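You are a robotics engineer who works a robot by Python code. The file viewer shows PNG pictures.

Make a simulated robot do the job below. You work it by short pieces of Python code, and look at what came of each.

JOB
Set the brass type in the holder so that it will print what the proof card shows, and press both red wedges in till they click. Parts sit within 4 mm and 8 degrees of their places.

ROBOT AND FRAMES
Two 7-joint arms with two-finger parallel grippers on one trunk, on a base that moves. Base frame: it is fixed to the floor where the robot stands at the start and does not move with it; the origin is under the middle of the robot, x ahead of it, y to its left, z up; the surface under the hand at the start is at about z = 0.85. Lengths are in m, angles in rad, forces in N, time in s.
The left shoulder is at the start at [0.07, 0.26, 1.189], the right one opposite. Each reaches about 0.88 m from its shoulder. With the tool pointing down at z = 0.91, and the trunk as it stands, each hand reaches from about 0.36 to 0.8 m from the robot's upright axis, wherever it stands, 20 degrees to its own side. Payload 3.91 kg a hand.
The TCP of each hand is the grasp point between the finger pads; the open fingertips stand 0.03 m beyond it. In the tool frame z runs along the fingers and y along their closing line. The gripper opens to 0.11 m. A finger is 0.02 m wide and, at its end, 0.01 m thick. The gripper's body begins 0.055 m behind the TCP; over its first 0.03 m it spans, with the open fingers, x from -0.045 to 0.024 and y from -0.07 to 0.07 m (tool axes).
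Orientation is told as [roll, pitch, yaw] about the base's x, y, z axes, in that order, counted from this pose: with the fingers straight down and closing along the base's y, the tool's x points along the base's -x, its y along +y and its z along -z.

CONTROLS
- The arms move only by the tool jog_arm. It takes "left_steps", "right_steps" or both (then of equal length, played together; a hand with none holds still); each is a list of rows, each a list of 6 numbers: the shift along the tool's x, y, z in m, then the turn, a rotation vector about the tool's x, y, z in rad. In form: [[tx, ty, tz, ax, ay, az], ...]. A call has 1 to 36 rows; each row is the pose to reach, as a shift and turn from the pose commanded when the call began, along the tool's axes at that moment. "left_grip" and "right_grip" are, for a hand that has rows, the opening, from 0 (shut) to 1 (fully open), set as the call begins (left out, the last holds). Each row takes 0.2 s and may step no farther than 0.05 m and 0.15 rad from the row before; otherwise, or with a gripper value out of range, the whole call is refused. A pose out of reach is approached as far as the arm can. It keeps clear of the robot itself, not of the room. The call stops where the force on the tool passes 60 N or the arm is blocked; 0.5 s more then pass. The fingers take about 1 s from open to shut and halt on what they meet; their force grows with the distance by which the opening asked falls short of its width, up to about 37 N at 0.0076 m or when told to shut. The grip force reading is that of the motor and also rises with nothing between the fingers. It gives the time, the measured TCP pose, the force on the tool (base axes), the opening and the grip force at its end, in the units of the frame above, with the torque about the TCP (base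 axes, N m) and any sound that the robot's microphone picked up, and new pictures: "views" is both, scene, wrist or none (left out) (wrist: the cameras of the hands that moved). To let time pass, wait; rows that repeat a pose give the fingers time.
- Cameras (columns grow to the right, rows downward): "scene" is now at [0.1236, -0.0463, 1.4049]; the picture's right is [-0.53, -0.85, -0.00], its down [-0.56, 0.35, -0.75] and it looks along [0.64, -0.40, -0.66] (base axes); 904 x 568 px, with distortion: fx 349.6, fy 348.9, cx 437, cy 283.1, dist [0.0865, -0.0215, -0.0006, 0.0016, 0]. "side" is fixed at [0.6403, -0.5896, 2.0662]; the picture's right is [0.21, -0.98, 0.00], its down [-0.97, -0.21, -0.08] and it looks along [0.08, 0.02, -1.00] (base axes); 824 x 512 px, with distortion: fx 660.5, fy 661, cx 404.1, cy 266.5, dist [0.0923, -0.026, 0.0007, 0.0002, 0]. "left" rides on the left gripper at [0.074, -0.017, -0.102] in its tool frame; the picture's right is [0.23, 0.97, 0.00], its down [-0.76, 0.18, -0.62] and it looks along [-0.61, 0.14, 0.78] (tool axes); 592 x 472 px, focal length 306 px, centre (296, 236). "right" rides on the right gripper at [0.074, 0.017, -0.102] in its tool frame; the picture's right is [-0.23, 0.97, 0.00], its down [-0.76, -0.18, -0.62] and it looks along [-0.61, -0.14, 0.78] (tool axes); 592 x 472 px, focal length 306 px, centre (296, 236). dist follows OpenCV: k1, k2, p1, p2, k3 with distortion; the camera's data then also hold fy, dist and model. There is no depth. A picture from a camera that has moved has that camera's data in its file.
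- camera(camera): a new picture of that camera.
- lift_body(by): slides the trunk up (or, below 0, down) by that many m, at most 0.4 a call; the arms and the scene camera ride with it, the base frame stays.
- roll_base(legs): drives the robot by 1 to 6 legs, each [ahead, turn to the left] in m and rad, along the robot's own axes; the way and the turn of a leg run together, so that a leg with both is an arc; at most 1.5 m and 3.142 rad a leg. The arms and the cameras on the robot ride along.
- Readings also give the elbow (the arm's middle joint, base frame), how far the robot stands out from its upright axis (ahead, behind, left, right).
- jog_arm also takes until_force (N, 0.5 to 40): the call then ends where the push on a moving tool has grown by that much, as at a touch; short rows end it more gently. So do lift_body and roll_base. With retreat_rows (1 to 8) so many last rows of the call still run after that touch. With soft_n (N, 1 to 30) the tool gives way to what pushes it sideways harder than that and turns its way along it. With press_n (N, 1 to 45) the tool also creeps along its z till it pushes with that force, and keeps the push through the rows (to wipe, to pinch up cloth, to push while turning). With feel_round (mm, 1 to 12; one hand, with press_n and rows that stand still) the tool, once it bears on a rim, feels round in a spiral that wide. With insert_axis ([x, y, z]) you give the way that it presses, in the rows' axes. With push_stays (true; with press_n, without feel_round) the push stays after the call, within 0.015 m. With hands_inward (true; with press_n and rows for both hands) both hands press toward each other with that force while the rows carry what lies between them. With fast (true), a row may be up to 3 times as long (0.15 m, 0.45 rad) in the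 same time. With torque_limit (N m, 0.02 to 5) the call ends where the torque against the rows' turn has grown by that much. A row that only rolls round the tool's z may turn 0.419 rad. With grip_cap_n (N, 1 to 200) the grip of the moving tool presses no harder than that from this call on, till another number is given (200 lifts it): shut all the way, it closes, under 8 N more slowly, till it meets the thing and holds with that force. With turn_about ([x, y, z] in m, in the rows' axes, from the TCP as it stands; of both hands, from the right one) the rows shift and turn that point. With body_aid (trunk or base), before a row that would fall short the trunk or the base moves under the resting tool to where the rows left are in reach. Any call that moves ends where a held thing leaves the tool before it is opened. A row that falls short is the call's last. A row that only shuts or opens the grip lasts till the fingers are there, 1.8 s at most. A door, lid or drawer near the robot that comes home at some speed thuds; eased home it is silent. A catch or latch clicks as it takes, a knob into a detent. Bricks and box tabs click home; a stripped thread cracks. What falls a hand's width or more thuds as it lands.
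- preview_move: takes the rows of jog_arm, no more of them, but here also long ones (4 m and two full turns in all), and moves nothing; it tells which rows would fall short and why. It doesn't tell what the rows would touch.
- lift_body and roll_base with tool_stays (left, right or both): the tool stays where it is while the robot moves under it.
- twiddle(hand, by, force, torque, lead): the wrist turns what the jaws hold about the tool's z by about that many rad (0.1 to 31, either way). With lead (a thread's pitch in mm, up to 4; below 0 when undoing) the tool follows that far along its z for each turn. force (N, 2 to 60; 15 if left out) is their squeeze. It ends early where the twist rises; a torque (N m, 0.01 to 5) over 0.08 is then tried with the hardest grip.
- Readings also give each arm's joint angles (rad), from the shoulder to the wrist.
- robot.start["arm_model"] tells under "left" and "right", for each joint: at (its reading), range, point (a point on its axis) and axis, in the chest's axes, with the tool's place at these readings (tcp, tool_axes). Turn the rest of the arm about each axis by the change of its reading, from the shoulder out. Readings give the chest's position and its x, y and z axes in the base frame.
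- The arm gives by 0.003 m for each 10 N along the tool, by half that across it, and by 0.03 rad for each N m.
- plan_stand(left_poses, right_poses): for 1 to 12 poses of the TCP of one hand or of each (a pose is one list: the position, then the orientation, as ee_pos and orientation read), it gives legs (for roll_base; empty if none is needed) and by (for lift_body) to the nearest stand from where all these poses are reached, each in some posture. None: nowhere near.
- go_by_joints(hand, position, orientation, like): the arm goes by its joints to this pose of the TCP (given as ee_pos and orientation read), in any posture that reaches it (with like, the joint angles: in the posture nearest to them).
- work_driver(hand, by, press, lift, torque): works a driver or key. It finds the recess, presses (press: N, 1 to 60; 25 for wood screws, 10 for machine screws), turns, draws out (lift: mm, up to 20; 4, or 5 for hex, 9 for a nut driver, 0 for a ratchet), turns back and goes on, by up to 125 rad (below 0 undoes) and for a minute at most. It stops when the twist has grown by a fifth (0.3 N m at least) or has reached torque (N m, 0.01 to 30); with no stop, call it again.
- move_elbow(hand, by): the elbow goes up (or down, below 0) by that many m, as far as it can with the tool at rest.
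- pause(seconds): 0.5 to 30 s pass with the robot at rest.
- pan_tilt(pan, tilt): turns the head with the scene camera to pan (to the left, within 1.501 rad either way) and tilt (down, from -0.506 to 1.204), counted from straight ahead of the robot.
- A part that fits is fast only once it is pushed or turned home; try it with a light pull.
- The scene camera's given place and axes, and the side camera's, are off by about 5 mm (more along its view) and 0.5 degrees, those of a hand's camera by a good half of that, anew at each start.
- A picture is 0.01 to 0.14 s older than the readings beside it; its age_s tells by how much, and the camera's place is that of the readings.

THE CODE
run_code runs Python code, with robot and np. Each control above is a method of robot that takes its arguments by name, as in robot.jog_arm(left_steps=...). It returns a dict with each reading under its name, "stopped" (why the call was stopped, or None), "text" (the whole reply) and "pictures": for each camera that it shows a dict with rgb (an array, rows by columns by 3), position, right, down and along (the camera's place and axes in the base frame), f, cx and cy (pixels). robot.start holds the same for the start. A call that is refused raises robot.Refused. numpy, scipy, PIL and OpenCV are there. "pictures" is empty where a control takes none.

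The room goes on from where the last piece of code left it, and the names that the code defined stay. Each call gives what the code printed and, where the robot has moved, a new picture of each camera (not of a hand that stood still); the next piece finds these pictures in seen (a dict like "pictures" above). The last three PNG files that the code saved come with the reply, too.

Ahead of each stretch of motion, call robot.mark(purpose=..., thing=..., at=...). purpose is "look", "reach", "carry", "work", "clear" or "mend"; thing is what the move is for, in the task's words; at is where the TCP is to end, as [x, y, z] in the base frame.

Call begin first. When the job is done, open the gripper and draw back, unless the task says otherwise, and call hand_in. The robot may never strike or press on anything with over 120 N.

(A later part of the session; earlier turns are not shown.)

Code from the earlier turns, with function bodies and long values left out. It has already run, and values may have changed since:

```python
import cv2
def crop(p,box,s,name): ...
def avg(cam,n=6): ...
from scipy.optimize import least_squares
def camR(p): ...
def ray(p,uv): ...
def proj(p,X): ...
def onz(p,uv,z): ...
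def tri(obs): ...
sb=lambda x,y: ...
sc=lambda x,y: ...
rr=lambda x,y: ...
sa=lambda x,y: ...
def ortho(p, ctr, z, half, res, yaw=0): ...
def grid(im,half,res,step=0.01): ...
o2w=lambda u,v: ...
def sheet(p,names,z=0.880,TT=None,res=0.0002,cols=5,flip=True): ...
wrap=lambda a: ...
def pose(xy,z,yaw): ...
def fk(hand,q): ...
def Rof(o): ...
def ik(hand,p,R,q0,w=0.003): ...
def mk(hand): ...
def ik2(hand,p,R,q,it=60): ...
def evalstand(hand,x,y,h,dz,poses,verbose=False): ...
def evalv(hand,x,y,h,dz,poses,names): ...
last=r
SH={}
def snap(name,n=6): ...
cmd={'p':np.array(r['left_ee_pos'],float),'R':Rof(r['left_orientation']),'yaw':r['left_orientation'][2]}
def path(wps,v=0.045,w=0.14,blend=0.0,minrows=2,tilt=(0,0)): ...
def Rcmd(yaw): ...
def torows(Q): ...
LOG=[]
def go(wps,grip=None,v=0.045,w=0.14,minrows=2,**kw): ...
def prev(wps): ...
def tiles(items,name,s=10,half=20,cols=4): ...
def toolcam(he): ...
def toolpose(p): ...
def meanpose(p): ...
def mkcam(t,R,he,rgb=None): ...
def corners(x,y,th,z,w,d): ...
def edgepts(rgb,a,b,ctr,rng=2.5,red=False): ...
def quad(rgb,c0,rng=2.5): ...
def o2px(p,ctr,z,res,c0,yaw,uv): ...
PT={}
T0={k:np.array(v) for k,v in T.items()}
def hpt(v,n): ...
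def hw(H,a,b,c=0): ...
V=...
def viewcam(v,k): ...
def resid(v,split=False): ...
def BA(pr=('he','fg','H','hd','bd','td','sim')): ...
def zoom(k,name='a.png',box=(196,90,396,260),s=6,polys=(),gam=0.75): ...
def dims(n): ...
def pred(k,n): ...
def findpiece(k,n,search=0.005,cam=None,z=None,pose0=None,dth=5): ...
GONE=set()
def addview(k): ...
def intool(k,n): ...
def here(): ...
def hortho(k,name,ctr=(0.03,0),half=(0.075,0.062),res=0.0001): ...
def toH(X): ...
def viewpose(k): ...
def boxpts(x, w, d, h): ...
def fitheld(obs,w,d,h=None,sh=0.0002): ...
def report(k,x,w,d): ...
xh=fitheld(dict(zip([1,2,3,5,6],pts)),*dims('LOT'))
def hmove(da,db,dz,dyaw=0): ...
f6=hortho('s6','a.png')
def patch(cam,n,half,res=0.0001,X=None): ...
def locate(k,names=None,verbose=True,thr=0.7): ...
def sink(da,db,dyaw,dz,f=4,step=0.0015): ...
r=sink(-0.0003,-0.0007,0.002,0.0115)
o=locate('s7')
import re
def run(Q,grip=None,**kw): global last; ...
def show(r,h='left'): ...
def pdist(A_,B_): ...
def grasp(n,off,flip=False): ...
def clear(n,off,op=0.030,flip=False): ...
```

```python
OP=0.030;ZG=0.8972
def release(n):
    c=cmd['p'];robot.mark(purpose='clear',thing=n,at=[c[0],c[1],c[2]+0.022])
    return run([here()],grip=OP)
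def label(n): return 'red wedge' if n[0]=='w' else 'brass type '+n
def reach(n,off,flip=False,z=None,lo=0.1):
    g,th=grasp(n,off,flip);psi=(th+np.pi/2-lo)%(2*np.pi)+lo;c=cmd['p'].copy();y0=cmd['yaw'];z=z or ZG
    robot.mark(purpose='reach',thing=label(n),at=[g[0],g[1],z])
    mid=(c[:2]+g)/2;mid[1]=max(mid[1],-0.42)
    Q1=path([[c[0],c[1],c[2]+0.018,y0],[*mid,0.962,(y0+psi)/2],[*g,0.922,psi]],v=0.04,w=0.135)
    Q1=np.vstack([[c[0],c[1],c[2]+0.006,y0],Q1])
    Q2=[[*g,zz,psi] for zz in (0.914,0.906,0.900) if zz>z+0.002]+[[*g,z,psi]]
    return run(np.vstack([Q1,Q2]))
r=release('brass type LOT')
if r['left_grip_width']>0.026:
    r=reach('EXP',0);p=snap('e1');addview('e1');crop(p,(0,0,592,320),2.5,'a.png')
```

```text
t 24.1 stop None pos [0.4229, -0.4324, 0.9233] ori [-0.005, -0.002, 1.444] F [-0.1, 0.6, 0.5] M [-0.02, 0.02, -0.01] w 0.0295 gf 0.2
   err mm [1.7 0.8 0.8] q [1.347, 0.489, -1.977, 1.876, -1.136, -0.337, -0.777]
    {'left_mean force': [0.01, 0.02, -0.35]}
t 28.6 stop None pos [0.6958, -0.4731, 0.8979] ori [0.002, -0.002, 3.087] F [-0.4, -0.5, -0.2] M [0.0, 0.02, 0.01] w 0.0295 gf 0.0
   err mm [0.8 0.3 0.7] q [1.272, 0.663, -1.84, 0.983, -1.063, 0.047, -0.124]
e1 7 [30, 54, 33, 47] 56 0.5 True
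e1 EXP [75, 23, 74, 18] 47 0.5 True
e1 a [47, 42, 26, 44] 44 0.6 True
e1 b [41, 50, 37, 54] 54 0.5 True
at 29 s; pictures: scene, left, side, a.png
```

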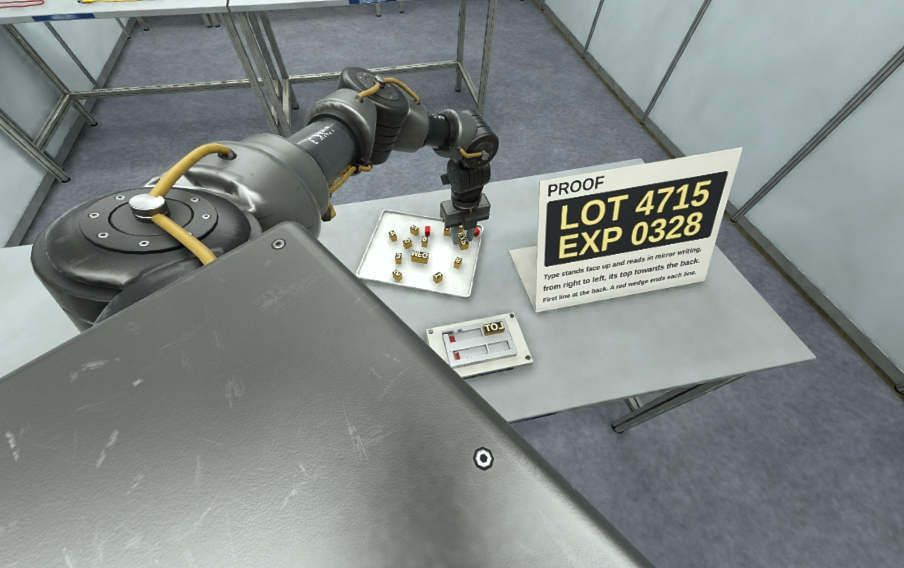

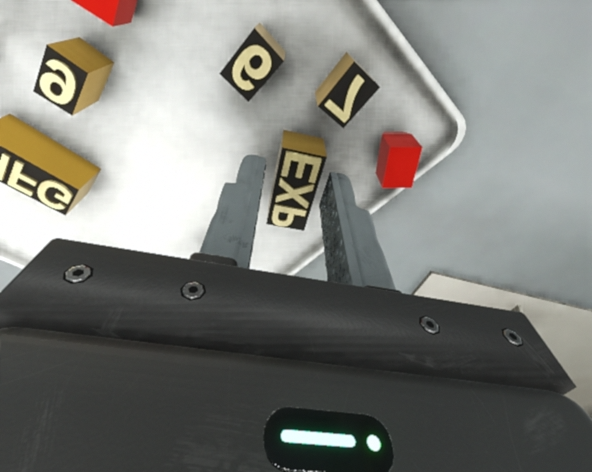

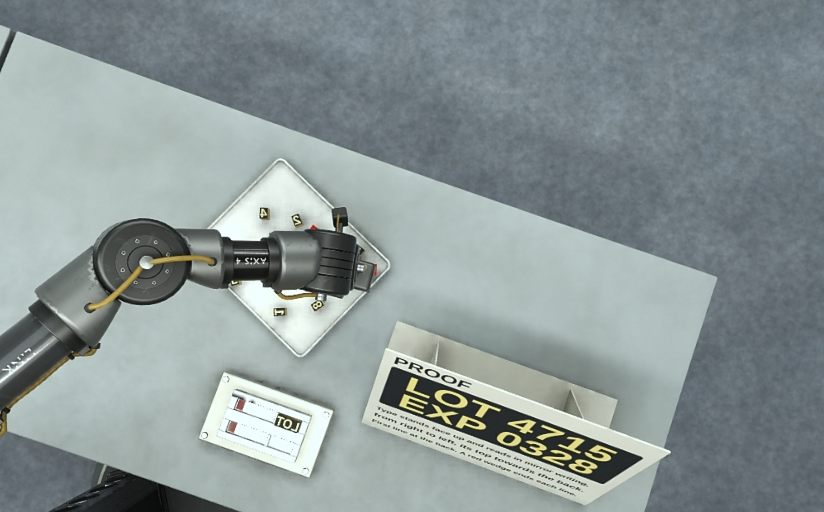

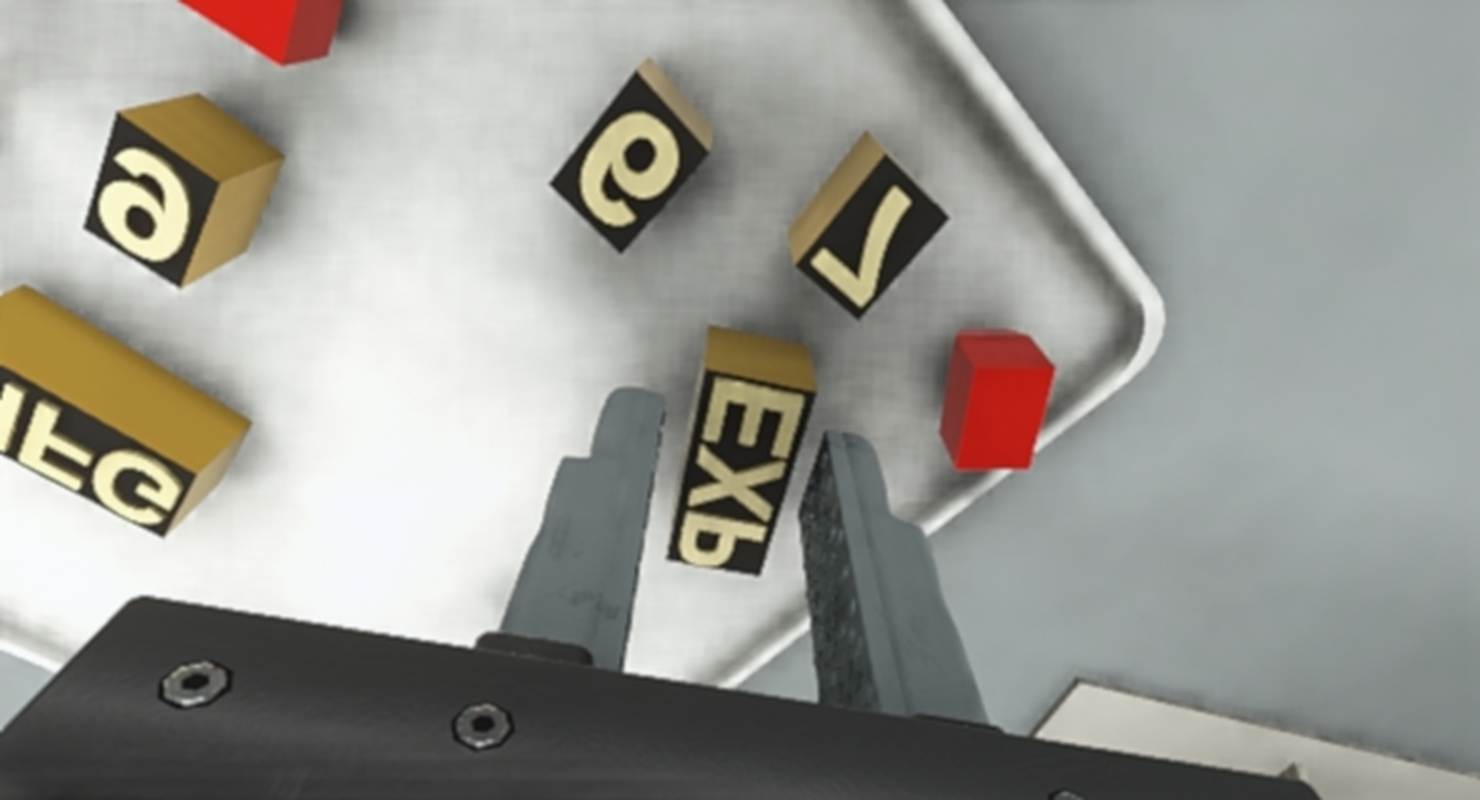

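```python
BA(('he','H','td'));print(intool('e1','EXP'))
zoom('e1','c.png',box=(360,115,440,205),s=10,gam=1)
def carry(n,a,b,xt,zt,hov=0.0025,h=0.021):
    # a,b: the piece's place in the holder; xt,zt: its top's middle in the tool frame
    g=hw(V['H'],a-xt,b);Y=V['H'][3]+np.pi/2;c=cmd['p'].copy();y0=cmd['yaw'];z=g[2]+zt+h+hov
    robot.mark(purpose='carry',thing=label(n),at=[g[0],g[1],z-hov-0.008])
    mid=(c[:2]+g[:2])/2;mid[1]=max(mid[1],-0.42)
    Q1=path([[c[0],c[1],c[2]+0.028,y0],[*mid,0.968,(y0+Y)/2],[g[0],g[1],0.954,Y]],v=0.04,w=0.135)
    Q1=np.vstack([[c[0],c[1],c[2]+0.005,y0],Q1])
    Q2=[[g[0],g[1],z+d,Y] for d in (0.014,0.007,0.0025,0)]
    GONE.add(n);return run(np.vstack([Q1,Q2]))
def shut():
    r=run([here()],grip=0.0,grip_cap_n=22);assert 0.017<r['left_grip_width']<0.0215,r['left_grip_width'];return r
it=intool('e1','EXP')[0]/1000
shut();r=carry('EXP',0.0385,-0.02,it[0],it[2])
p=snap('e2');o=locate('e2');f=hortho('e2','a.png')
```

```text
he [ 0.0725 -0.0162 -0.1033 -0.5744 -0.453   1.2886] +- [0.0004 0.0003 0.001  0.0022 0.0021 0.0016]
H [ 0.4069 -0.393   0.887  -0.1315] +- [0.0004 0.0004 0.0012 0.0018]
td [0.8761 0.0138 0.0417 0.0197 0.0208] +- [0.0012 0.0001 0.0002 0.0001 0.0004]
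{'he': 0.56, 'fgp': 0.27, 'fing': 0.44, 'view': 0.33, 'ob': 0.34, 'bot': 0.79, 'cen': 0.64, 'pt': 0.52, 'side': 0.39, 'x0': 0.55, 'x1': 0.4}
(array([-0.77,  0.29, 21.99]), np.float64(0.23))
t 29.7 stop None pos [0.696, -0.4732, 0.8977] ori [0.002, -0.002, 3.087] F [0.4, -0.1, 1.1] M [0.03, -0.02, 0.0] w 0.0197 gf 21.8
   err mm [1.  0.2 0.5] q [1.272, 0.661, -1.841, 0.977, -1.063, 0.051, -0.126]
    {'left_mean force': [0.21, -0.24, 0.12]}
t 34.0 stop None pos [0.3823, -0.4296, 0.9328] ori [0.0, 0.002, 1.445] F [-0.7, -0.1, -1.5] M [-0.03, -0.02, -0.02] w 0.0196 gf 21.2
   err mm [ 0.3 -0.3  0.3] q [1.333, 0.417, -1.939, 1.939, -1.208, -0.367, -0.637]
HBR [0.51, 0.0, -11.0]; HFR [0.67, 2.0, 7.0]; HbR0 [0.78, 0.0, 7.0]; HbR1 [0.91, 4.0, 9.0]; HfM0 [0.77, -22.0, -24.0]; HfN0 [0.61, 30.0, -27.0]; HfR0 [0.76, 4.0, 6.0]; HfR1 [0.49, 30.0, 6.0]; boltFR [0.82, 4.0, 5.0]; 
 e2 n 5 d [-0.58  0.58 -0.82 -0.13  0.1  -0.29] rms px 1.73
at 34 s; pictures: scene, left, side, c.png, a.png
```

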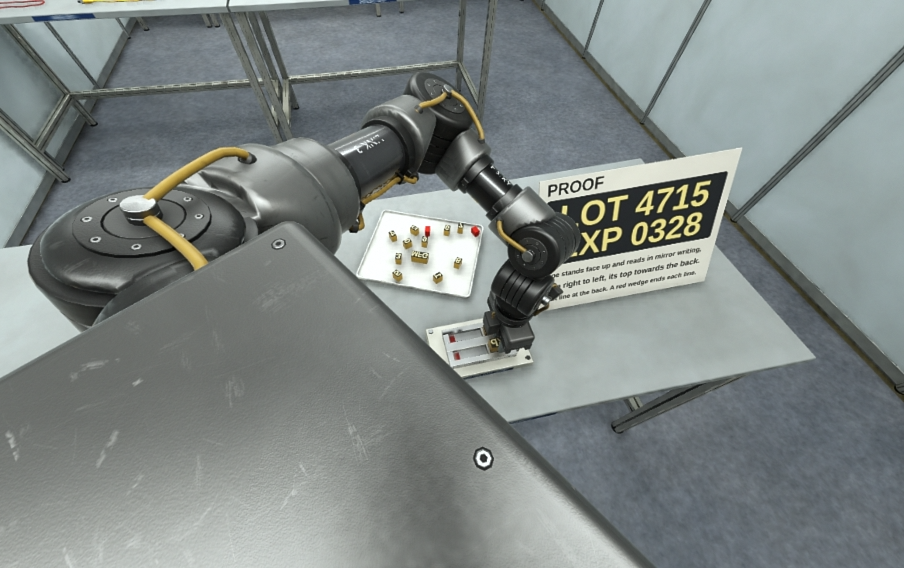

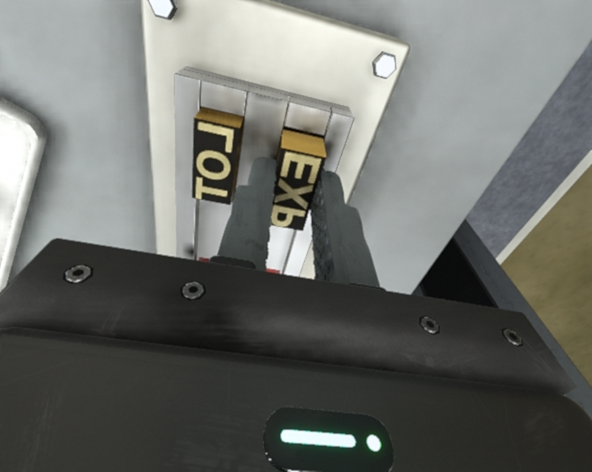

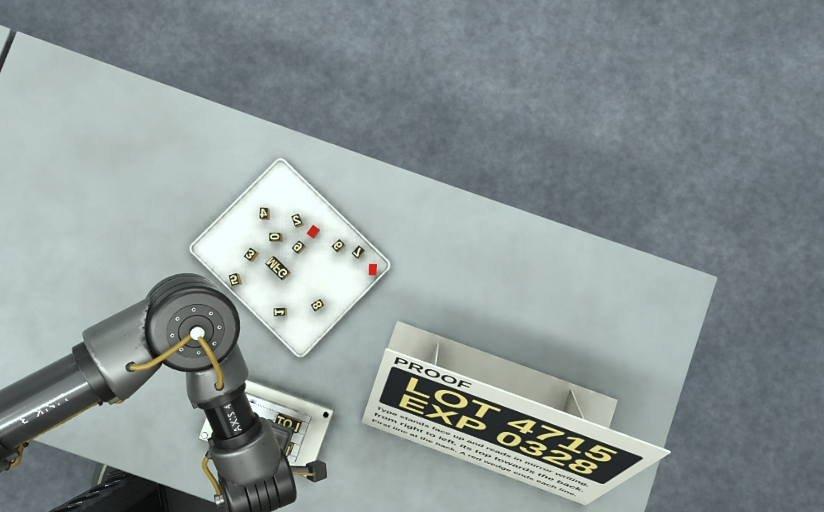

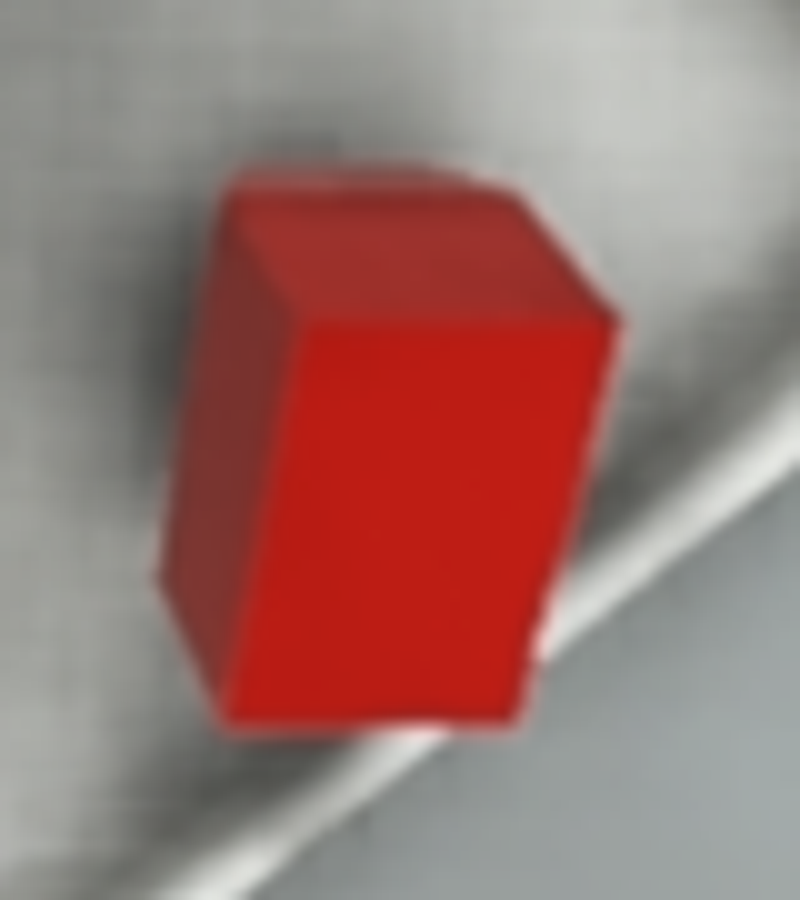

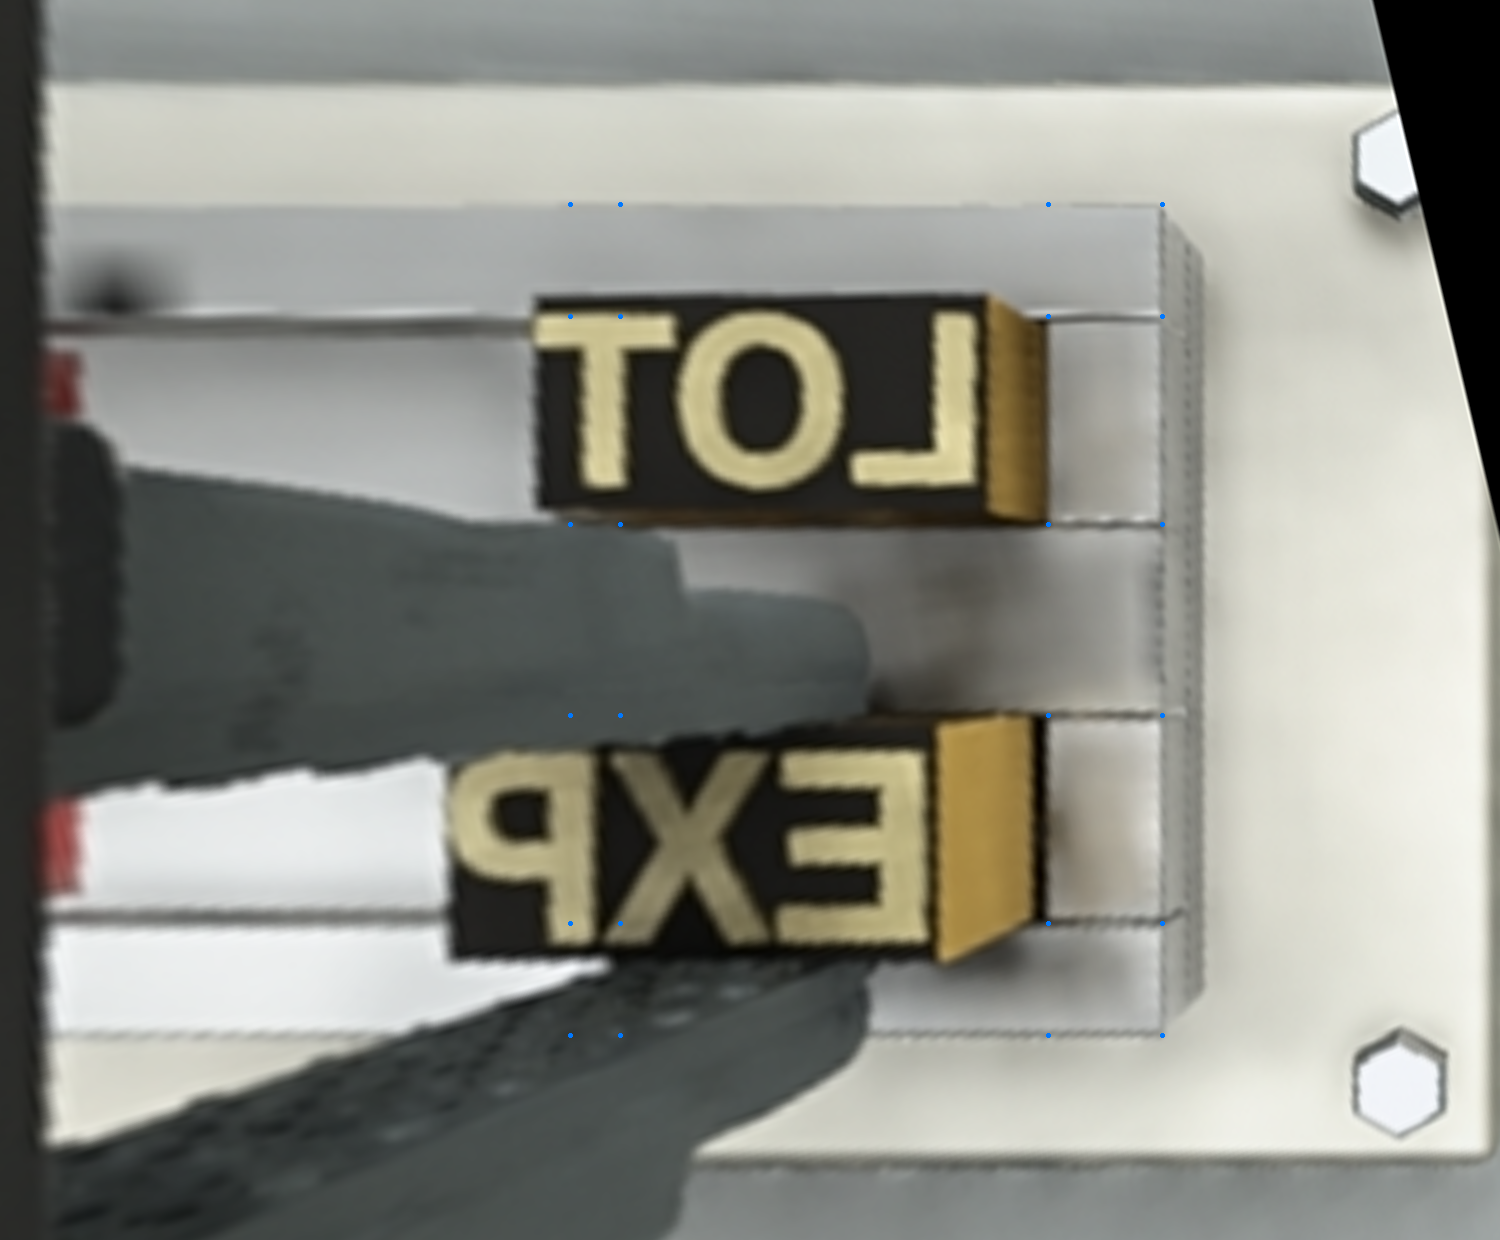

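```python
for n,q in zip(['HBR','HFR','HbR1','HbR0','HfR1','HfR0','boltFR'],f([(1162,204),(1163,1034),(1049,318),(1049,524),(1049,715),(1049,921),(1400,1088)])):PT['e2',n]=q
pts=f([(938,726),(939,963),(448,961),(1033,715),(1033,918)]);LOTq=f([(533,297),(988,294),(989,509),(536,512)])
BA(('H',))
xh=fitheld(dict(zip([1,2,3,5,6],pts)),*dims('EXP'));c,yw=report('e2',xh,*dims('EXP'))
q,ns=quad(SH['e2']['rgb'],LOTq,1.5);print(ns)
s=least_squares(lambda x:(proj(viewcam(V,'e2'),corners(*hw(V['H'],x[0],x[1])[:2],V['H'][3]+x[3],V['H'][2]+x[2],*dims('LOT')))-q).ravel(),[.038,.02,.013,0]);print(s.x*1000,s.fun)
```

```text
H [ 0.4071 -0.393   0.887  -0.1312] +- [0.0003 0.0004 0.0012 0.0017]
{'he': 0.56, 'fgp': 0.26, 'fing': 0.43, 'view': 0.34, 'ob': 0.34, 'bot': 0.79, 'cen': 0.64, 'pt': 0.5, 'side': 0.39, 'x0': 0.55, 'x1': 0.43}
held [-0.37 -0.34 20.66] [0.01 1.16 0.15] h 20.83 rms 0.47
bottom centre [ 39.   -19.34   4.09] top centre [ 38.55 -19.36  24.91] yaw deg 0.12 tcp [ 38.89 -19.71  45.57] cmd [ 39.22 -20.14  45.5 ]
[77, 29, 9, 27]
[37.8983 19.6714 12.8121  0.7892] [-0.0991 -0.0844  0.1306 -0.0739 -0.1947  0.0487  0.1736  0.1176]
at 34 s; pictures: none, as the robot has not moved
```

```python
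def fitheld(obs,w,d,zt,h=None,sh=0.0002,sz=0.0002):
    tc=toolcam(V['he']);h=h or V['td'][4];ix=list(obs);Q=np.array([obs[i] for i in ix])
    s=least_squares(lambda x:np.r_[((proj(tc,boxpts(x,w,d,x[6])[ix])-Q)/.3).ravel(),x[3]/.005,x[4]/.01,x[5]/.008,x[1]/.0004,(x[6]-h)/sh,(x[2]-zt)/sz],[0,0,.023,0,0,0,h],x_scale='jac')
    print('held',(s.x[:3]*1000).round(2),np.degrees(s.x[3:6]).round(2),'h',round(s.x[6]*1000,2),'rms',np.sqrt(np.mean(s.fun**2)).round(2));return s.x
xh=fitheld(dict(zip([1,2,3,5,6],pts)),.042,.02,it[2]);c,yw=report('e2',xh,.042,.02)
r=sink(0,-0.00045,-0.001,0.0125)
p=snap('e3');o=locate('e3',names=['HBR','HFR','HbR1','HbR0','HfR1','HfR0','boltFR']);report('e3',xh,.042,.02)
```

```text
held [-1.08 -0.19 21.98] [0.01 0.96 0.22] h 20.94 rms 0.56
bottom centre [ 38.22 -19.49   2.66] top centre [ 37.84 -19.51  23.59] yaw deg 0.05 tcp [ 38.89 -19.71  45.57] cmd [ 39.22 -20.14  45.5 ]
t 36.7 stop stopped in row 10 (left hand): the force on the tool changed by as much as was asked; the commanded pose now l pos [0.3829, -0.429, 0.9211] ori [-0.001, 0.0, 1.434] F [-0.3, 0.1, -2.4] M [-0.01, -0.01, 0.03] w 0.0196 gf 21.4
   err mm [1.4 0.2 0. ] q [1.312, 0.414, -1.944, 1.913, -1.19, -0.38, -0.668]
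HBR [0.89, -2.0, 4.0]; HFR [0.83, -2.0, 1.0]; HbR1 [0.97, -3.0, 3.0]; HbR0 [0.95, -2.0, 3.0]; HfR1 [0.78, 0.0, 3.0]; HfR0 [0.7, 0.0, 1.0]; boltFR [0.97, -4.0, 3.0]; 
 e3 n 6 d [-0.32 -0.16 -0.09 -0.09  0.11  0.21] rms px 0.25
bottom centre [ 38.04 -19.67  -8.11] top centre [ 37.69 -19.68  12.82] yaw deg -0.48 tcp [ 38.77 -19.88  34.8 ] cmd [ 39.22 -20.59  34.08]
at 37 s; pictures: scene, left, side
```

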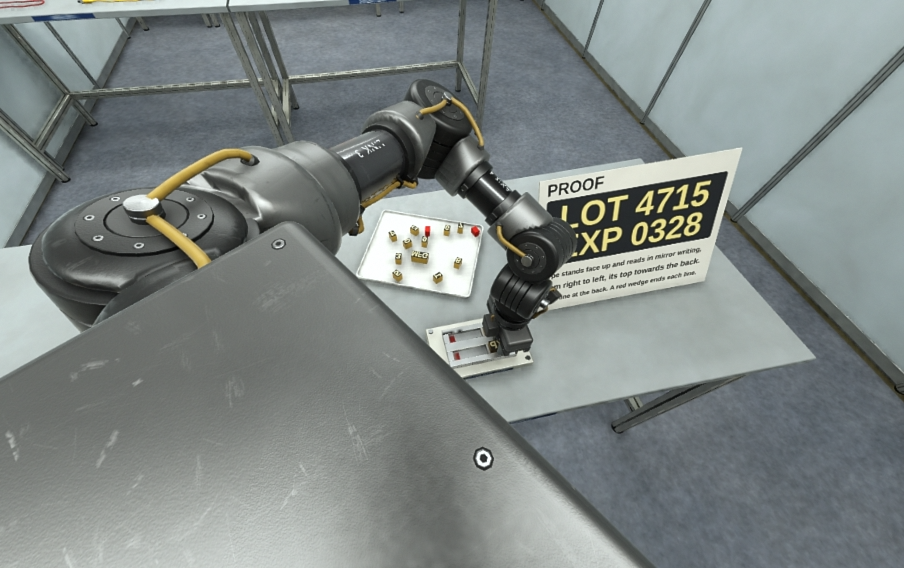

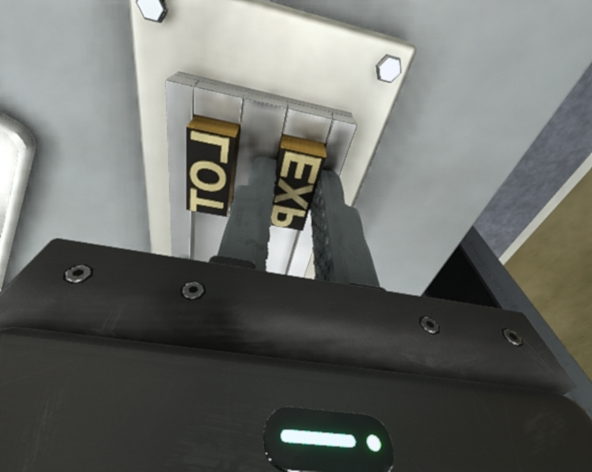

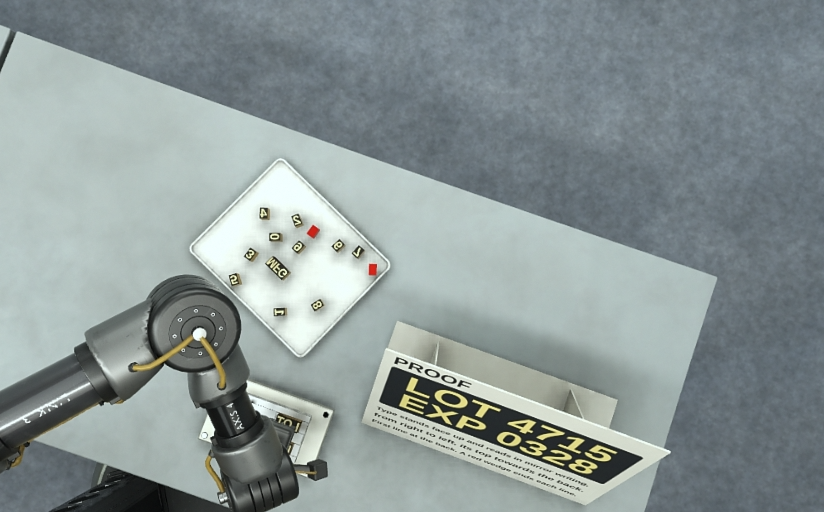

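```python
for n,q in o.items():PT['e3',n]=q
r=release('brass type EXP');assert r['left_grip_width']>0.026
r=reach('4',0.002);p=snap('4a');addview('4a');BA(('H',));print(intool('4a','4'))
```

```text
t 37.5 stop None pos [0.3839, -0.4283, 0.9218] ori [-0.001, 0.0, 1.434] F [-0.9, 0.2, 0.0] M [0.03, -0.01, -0.01] w 0.0294 gf 0.1
   err mm [2.4 0.9 0.7] q [1.312, 0.415, -1.944, 1.915, -1.19, -0.382, -0.668]
    {'left_mean force': [0.25, -0.16, -0.45]}
t 41.4 stop None pos [0.774, -0.303, 0.8979] ori [-0.003, 0.004, 1.763] F [-0.7, -0.1, -0.3] M [0.02, -0.03, 0.03] w 0.0294 gf 0.2
   err mm [0.8 0.2 0.7] q [1.285, 1.068, -1.981, 1.262, -0.895, 0.054, -1.566]
4a 4 [22, 37, 22, 31] 45 0.4 True
4a 2 [40, 56, 42, 51] 52 0.4 True
4a a [45, 48, 33, 45] 45 0.8 True
4a MFG [28, 5, 109, 14] 29 0.6 False
H [ 0.4071 -0.393   0.887  -0.1305] +- [0.0003 0.0004 0.0012 0.0017]
{'he': 0.59, 'fgp': 0.27, 'fing': 0.46, 'view': 0.37, 'ob': 0.35, 'bot': 0.79, 'cen': 0.66, 'pt': 0.51, 'side': 0.45, 'x0': 0.53, 'x1': 0.28}
(array([ 1.74,  0.52, 22.42]), np.float64(-0.03))
at 41 s; pictures: scene, left, side
```

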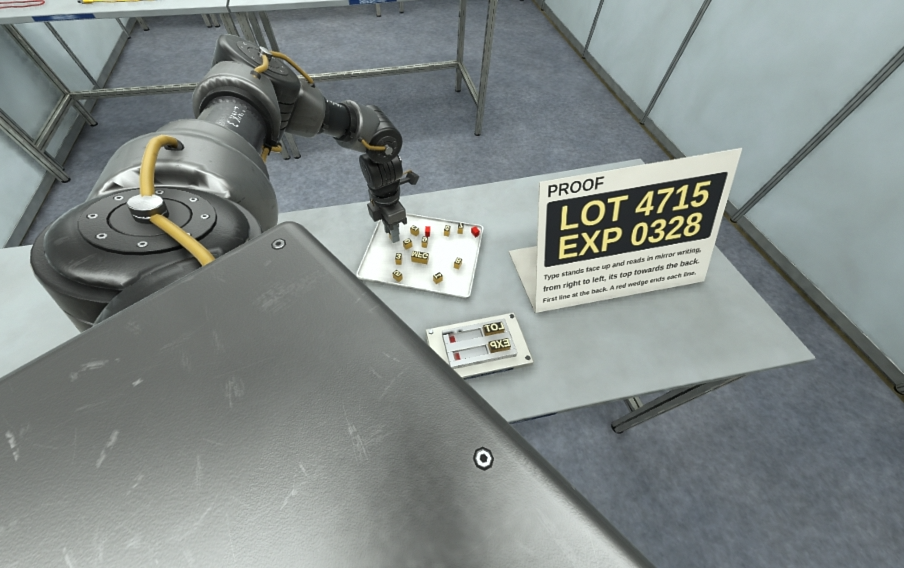

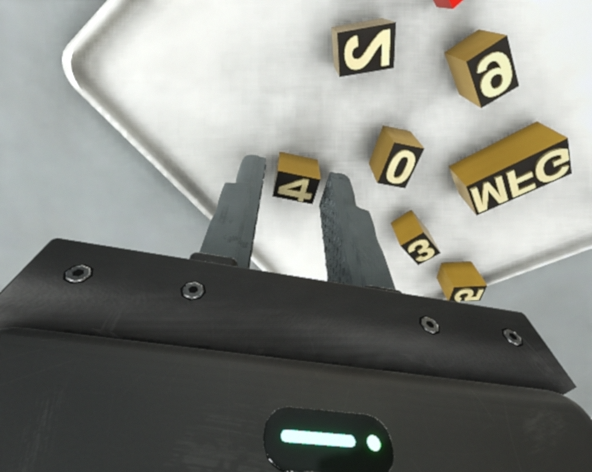

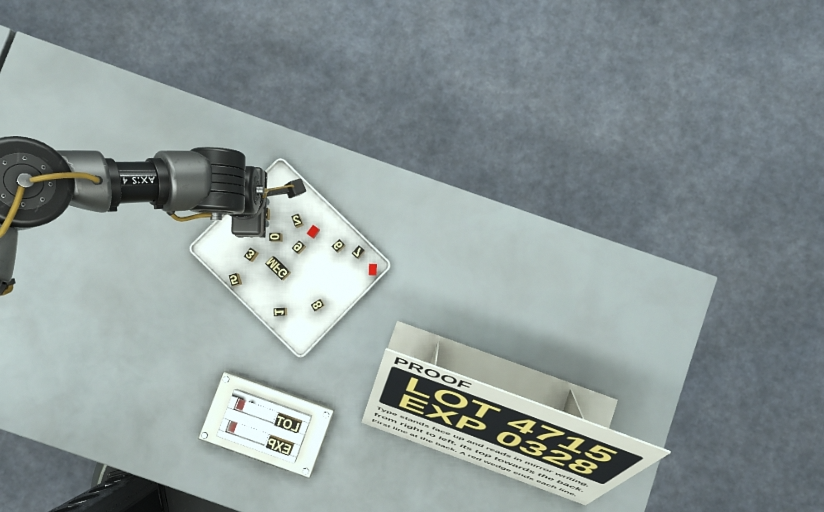

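```python
PL={'LOT':np.array([.0379,.0197,.0128,0]),'EXP':np.array([.0380,-.0197,.0128,-0.008])}
def plc(n,x=None):
    x=PL[n] if x is None else x;return corners(*hw(V['H'],x[0],x[1])[:2],V['H'][3]+x[3],V['H'][2]+x[2],*dims(n))
def plquad(k,n,search=0.002):
    x=PL[n];return findpiece(k,n,search=search,z=V['H'][2]+x[2],pose0=(*hw(V['H'],x[0],x[1])[:2],V['H'][3]+x[3]),dth=1)
def plfit(k,n,store=True,freez=False):
    q,ns,sc_,dv=plquad(k,n);cam=viewcam(V,k)
    s=least_squares(lambda x:np.r_[(proj(cam,plc(n,x))-q).ravel(),(x[2]-.0128)*(0 if freez else 3000)],PL[n],x_scale=1e-3);print(k,n,(s.x*1000).round(2),ns,round(sc_),'rms',np.sqrt(np.mean(s.fun**2)).round(2))
    if store:PL[n]=s.x
    return s.x
it=intool('4a','4')[0]/1000
shut();r=carry('4',0.0040,0.0196,it[0],it[2])
p=snap('4b');o=locate('4b',names=['HBR','HFR','HbR1','HbR0','HfR1','HfR0']);f=hortho('4b','a.png',ctr=(0.005,0),half=(0.08,0.05))
plfit('4b','LOT',False);plfit('4b','EXP',False)
```

```text
t 42.4 stop None pos [0.7741, -0.303, 0.8978] ori [-0.003, 0.004, 1.763] F [-0.5, -0.1, 0.7] M [-0.02, -0.05, -0.03] w 0.0191 gf 19.1
   err mm [0.9 0.2 0.6] q [1.285, 1.066, -1.981, 1.258, -0.895, 0.056, -1.567]
    {'left_mean force': [-0.12, -0.06, 0.23]}
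t 46.1 stop None pos [0.4272, -0.3968, 0.935] ori [0.001, -0.001, 1.439] F [-0.4, -0.5, -0.6] M [0.0, 0.01, -0.01] w 0.019 gf 20.5
   err mm [1. 1. 2.] q [1.332, 0.569, -1.948, 2.012, -1.19, -0.393, -0.73]
HFR [0.82, -8.0, -1.0]; HbR1 [0.84, -3.0, 5.0]; HbR0 [0.77, -5.0, 2.0]; HfR1 [0.62, 30.0, -1.0]; HfR0 [0.74, -1.0, 0.0]; 
 4b n 4 d [-0.42 -0.29 -0.49  0.01 -0.01  0.2 ] rms px 0.6
4b LOT [37.79 19.68 12.8   4.32] [48, 47, 99, 27] 38 rms 0.07
4b EXP [ 37.73 -19.79  12.79  -4.82] [67, 40, 45, 18] 39 rms 0.09
at 46 s; pictures: scene, left, side, a.png
```

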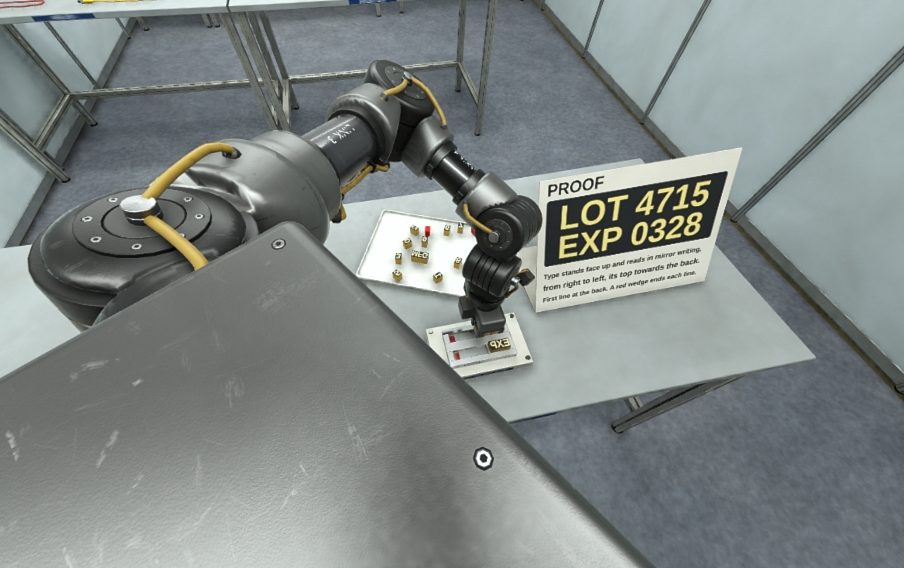

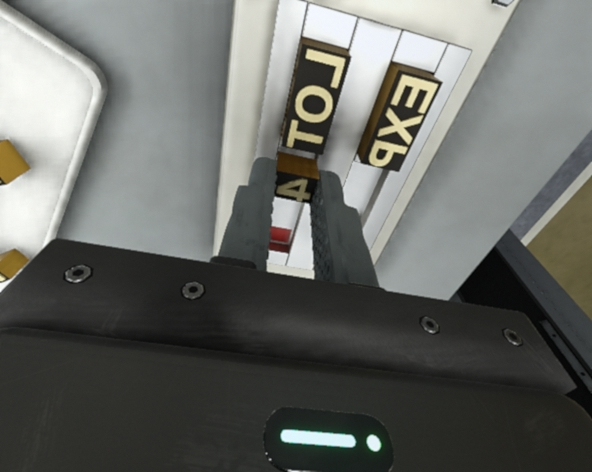

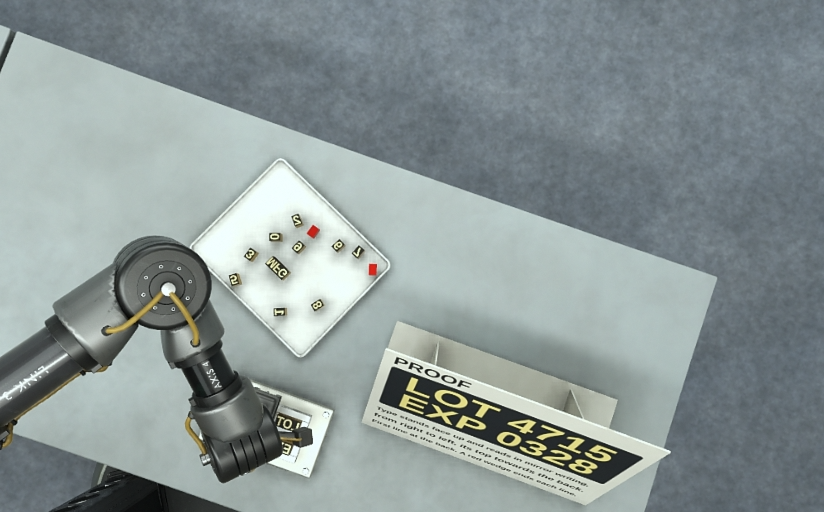

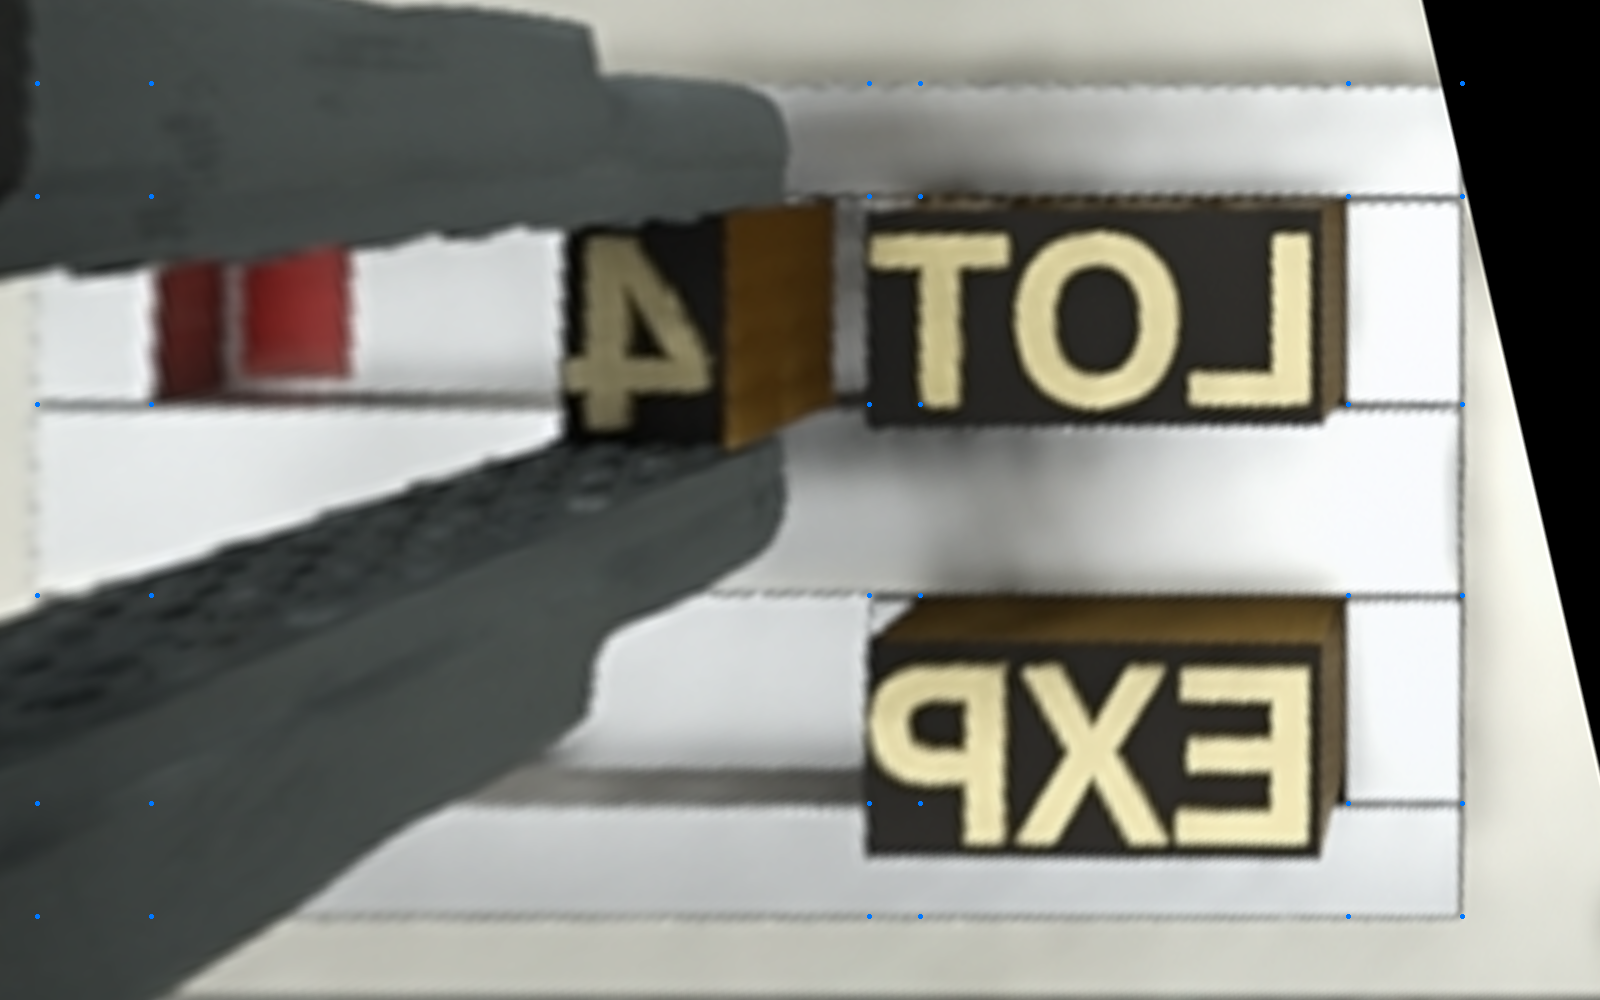

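```python
plfit('4b','LOT');plfit('4b','EXP')
def locate2(k,names):
    V.pop('v'+k,None);X=[];Q=[]
    for n in names:
        c=proj(viewcam(V,k),plc(n))
        if c.min()<3:continue
        q,ns,sc_,dv=plquad(k,n,0.0024);print(n,ns,round(sc_),round(dv,1),end='; ')
        if dv<1.5:X.append(plc(n));Q.append(q)
    X=np.vstack(X);Q=np.vstack(Q)
    s=least_squares(lambda d:np.r_[((proj(viewcam({'he':V['he'],'v'+k:d},k),X)-Q)/.25).ravel(),d/np.r_[[.0007]*3,[.001]*3]],np.zeros(6),x_scale=1e-3,loss='soft_l1');V['v'+k]=s.x
    print('\n',k,'d',(s.x*1000).round(2),'rms px',(.25*np.sqrt(np.mean(s.fun[:-6]**2))).round(2))
pts=f([(724,210),(724,449),(558,446),(833,199),(833,405)])
xh=fitheld(dict(zip([1,2,3,5,6],pts)),.014,.02,it[2]);c,yw=report('4b',xh,.014,.02)
assert abs(c[1]-.02)<.0015 and abs(c[0]-.004)<.0015
r=sink(0.0041-c[0],0.01995-c[1],0,c[2]+0.0095)
p=snap('4c');locate2('4c',['LOT','EXP']);c,yw=report('4c',xh,.014,.02)
```

```text
4b LOT [37.79 19.68 12.8   4.32] [48, 47, 99, 27] 38 rms 0.07
4b EXP [ 37.73 -19.79  12.79  -4.82] [67, 40, 45, 18] 39 rms 0.09
held [ 1.41 -0.25 22.45] [0.04 0.07 0.04] h 20.79 rms 0.39
bottom centre [ 2.86 20.21  3.52] top centre [ 2.84 20.21 24.31] yaw deg -0.16 tcp [ 1.44 19.97 46.75] cmd [ 2.26 19.6  45.92]
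t 48.9 stop stopped in row 10 (left hand): the force on the tool changed by as much as was asked; the commanded pose now l pos [0.4268, -0.3982, 0.923] ori [0.001, -0.001, 1.439] F [-0.3, -0.4, 0.4] M [0.0, -0.04, -0.03] w 0.019 gf 20.1
   err mm [1.  0.8 0. ] q [1.307, 0.562, -1.951, 1.979, -1.171, -0.407, -0.757]
LOT [37, 51, 93, 0] 28 0.3; EXP [55, 46, 72, 23] 41 0.6; 
 4c d [-0.06 -0.21 -0.67  0.07 -0.29 -0.  ] rms px 0.14
bottom centre [ 4.34 19.63 -8.12] top centre [ 4.33 19.61 12.67] yaw deg -0.08 tcp [ 2.95 19.35 35.12] cmd [ 3.5  19.34 35.96]
at 49 s; pictures: scene, left, side
```

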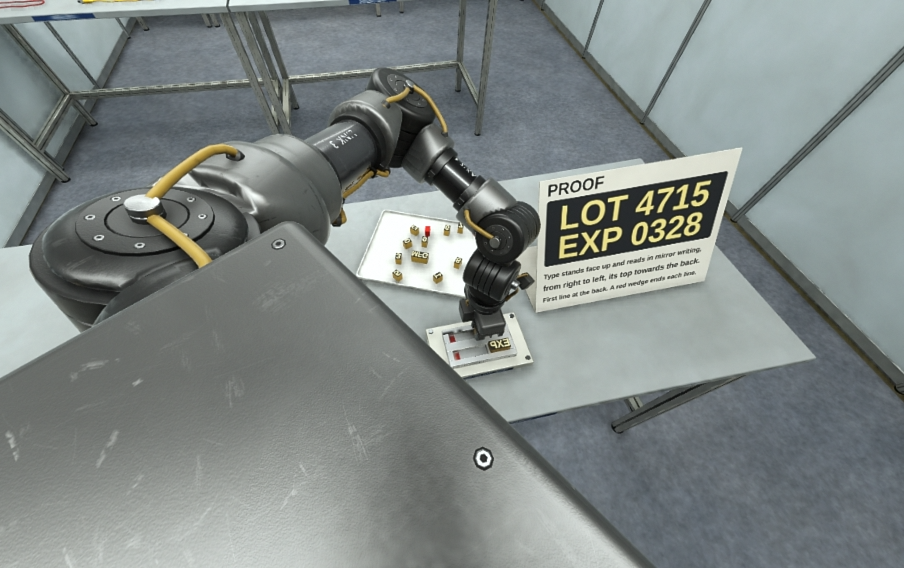

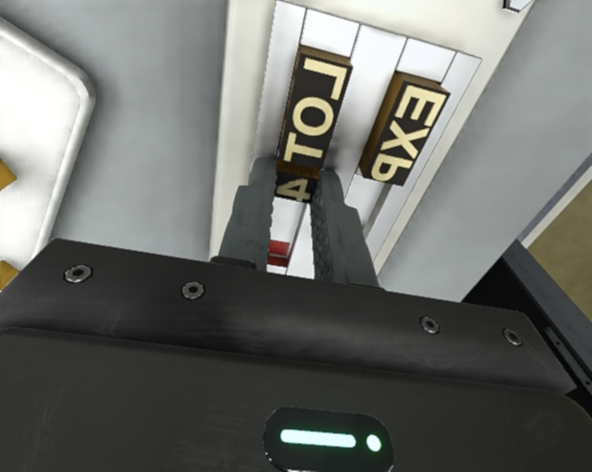

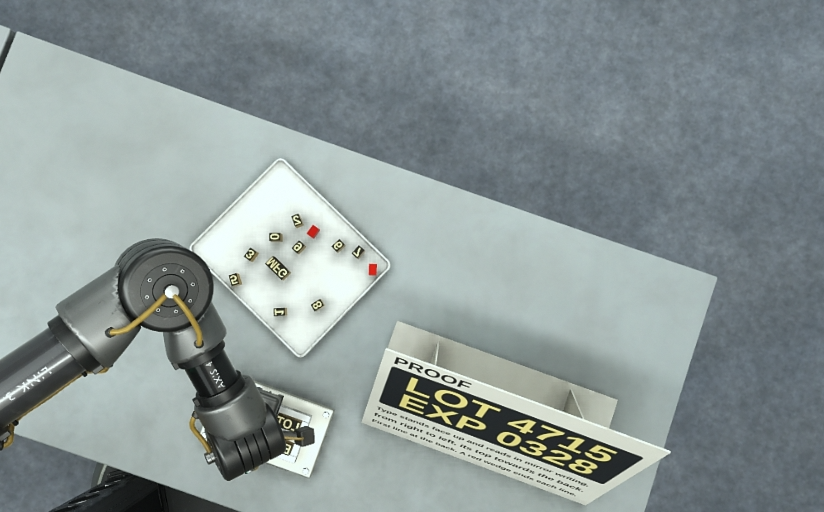

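```python
PL['4']=np.array([c[0],c[1],.0128,0])
print(clear('7',0.004))
r=release('brass type 4');assert r['left_grip_width']>0.026
r=reach('7',0.0042);p=snap('7a');addview('7a');BA(('H',));print(intool('7a','7'))
```

```text
[(18.7, 'w2'), (21.3, 'b')]
t 49.4 stop None pos [0.4268, -0.3985, 0.9228] ori [0.001, -0.001, 1.439] F [-1.0, -0.3, 0.6] M [-0.03, 0.03, 0.01] w 0.0304 gf 0.1
   err mm [ 1.   0.5 -0.2] q [1.307, 0.56, -1.951, 1.979, -1.171, -0.407, -0.757]
    {'left_mean force': [-0.17, 0.57, 0.41]}
t 55.5 stop None pos [0.7382, -0.4893, 0.8961] ori [0.002, 0.003, -2.067] F [-1.1, 1.2, -0.4] M [-0.01, 0.01, 0.0] w 0.0304 gf 0.0
   err mm [-0.1  0.8 -1.1] q [1.225, 0.494, -1.763, 0.459, -1.133, 0.169, 0.675]
7a 7 [23, 40, 23, 31] 50 0.4 True
7a b [33, 47, 35, 51] 56 0.4 True
H [ 0.407  -0.393   0.887  -0.1308] +- [0.0003 0.0004 0.0011 0.0016]
{'he': 0.59, 'fgp': 0.26, 'fing': 0.45, 'view': 0.39, 'ob': 0.34, 'bot': 0.79, 'cen': 0.67, 'pt': 0.51, 'side': 0.45, 'x0': 0.53, 'x1': 0.28}
(array([ 4.  , -0.44, 21.22]), np.float64(-0.1))
at 55 s; pictures: scene, left, side
```

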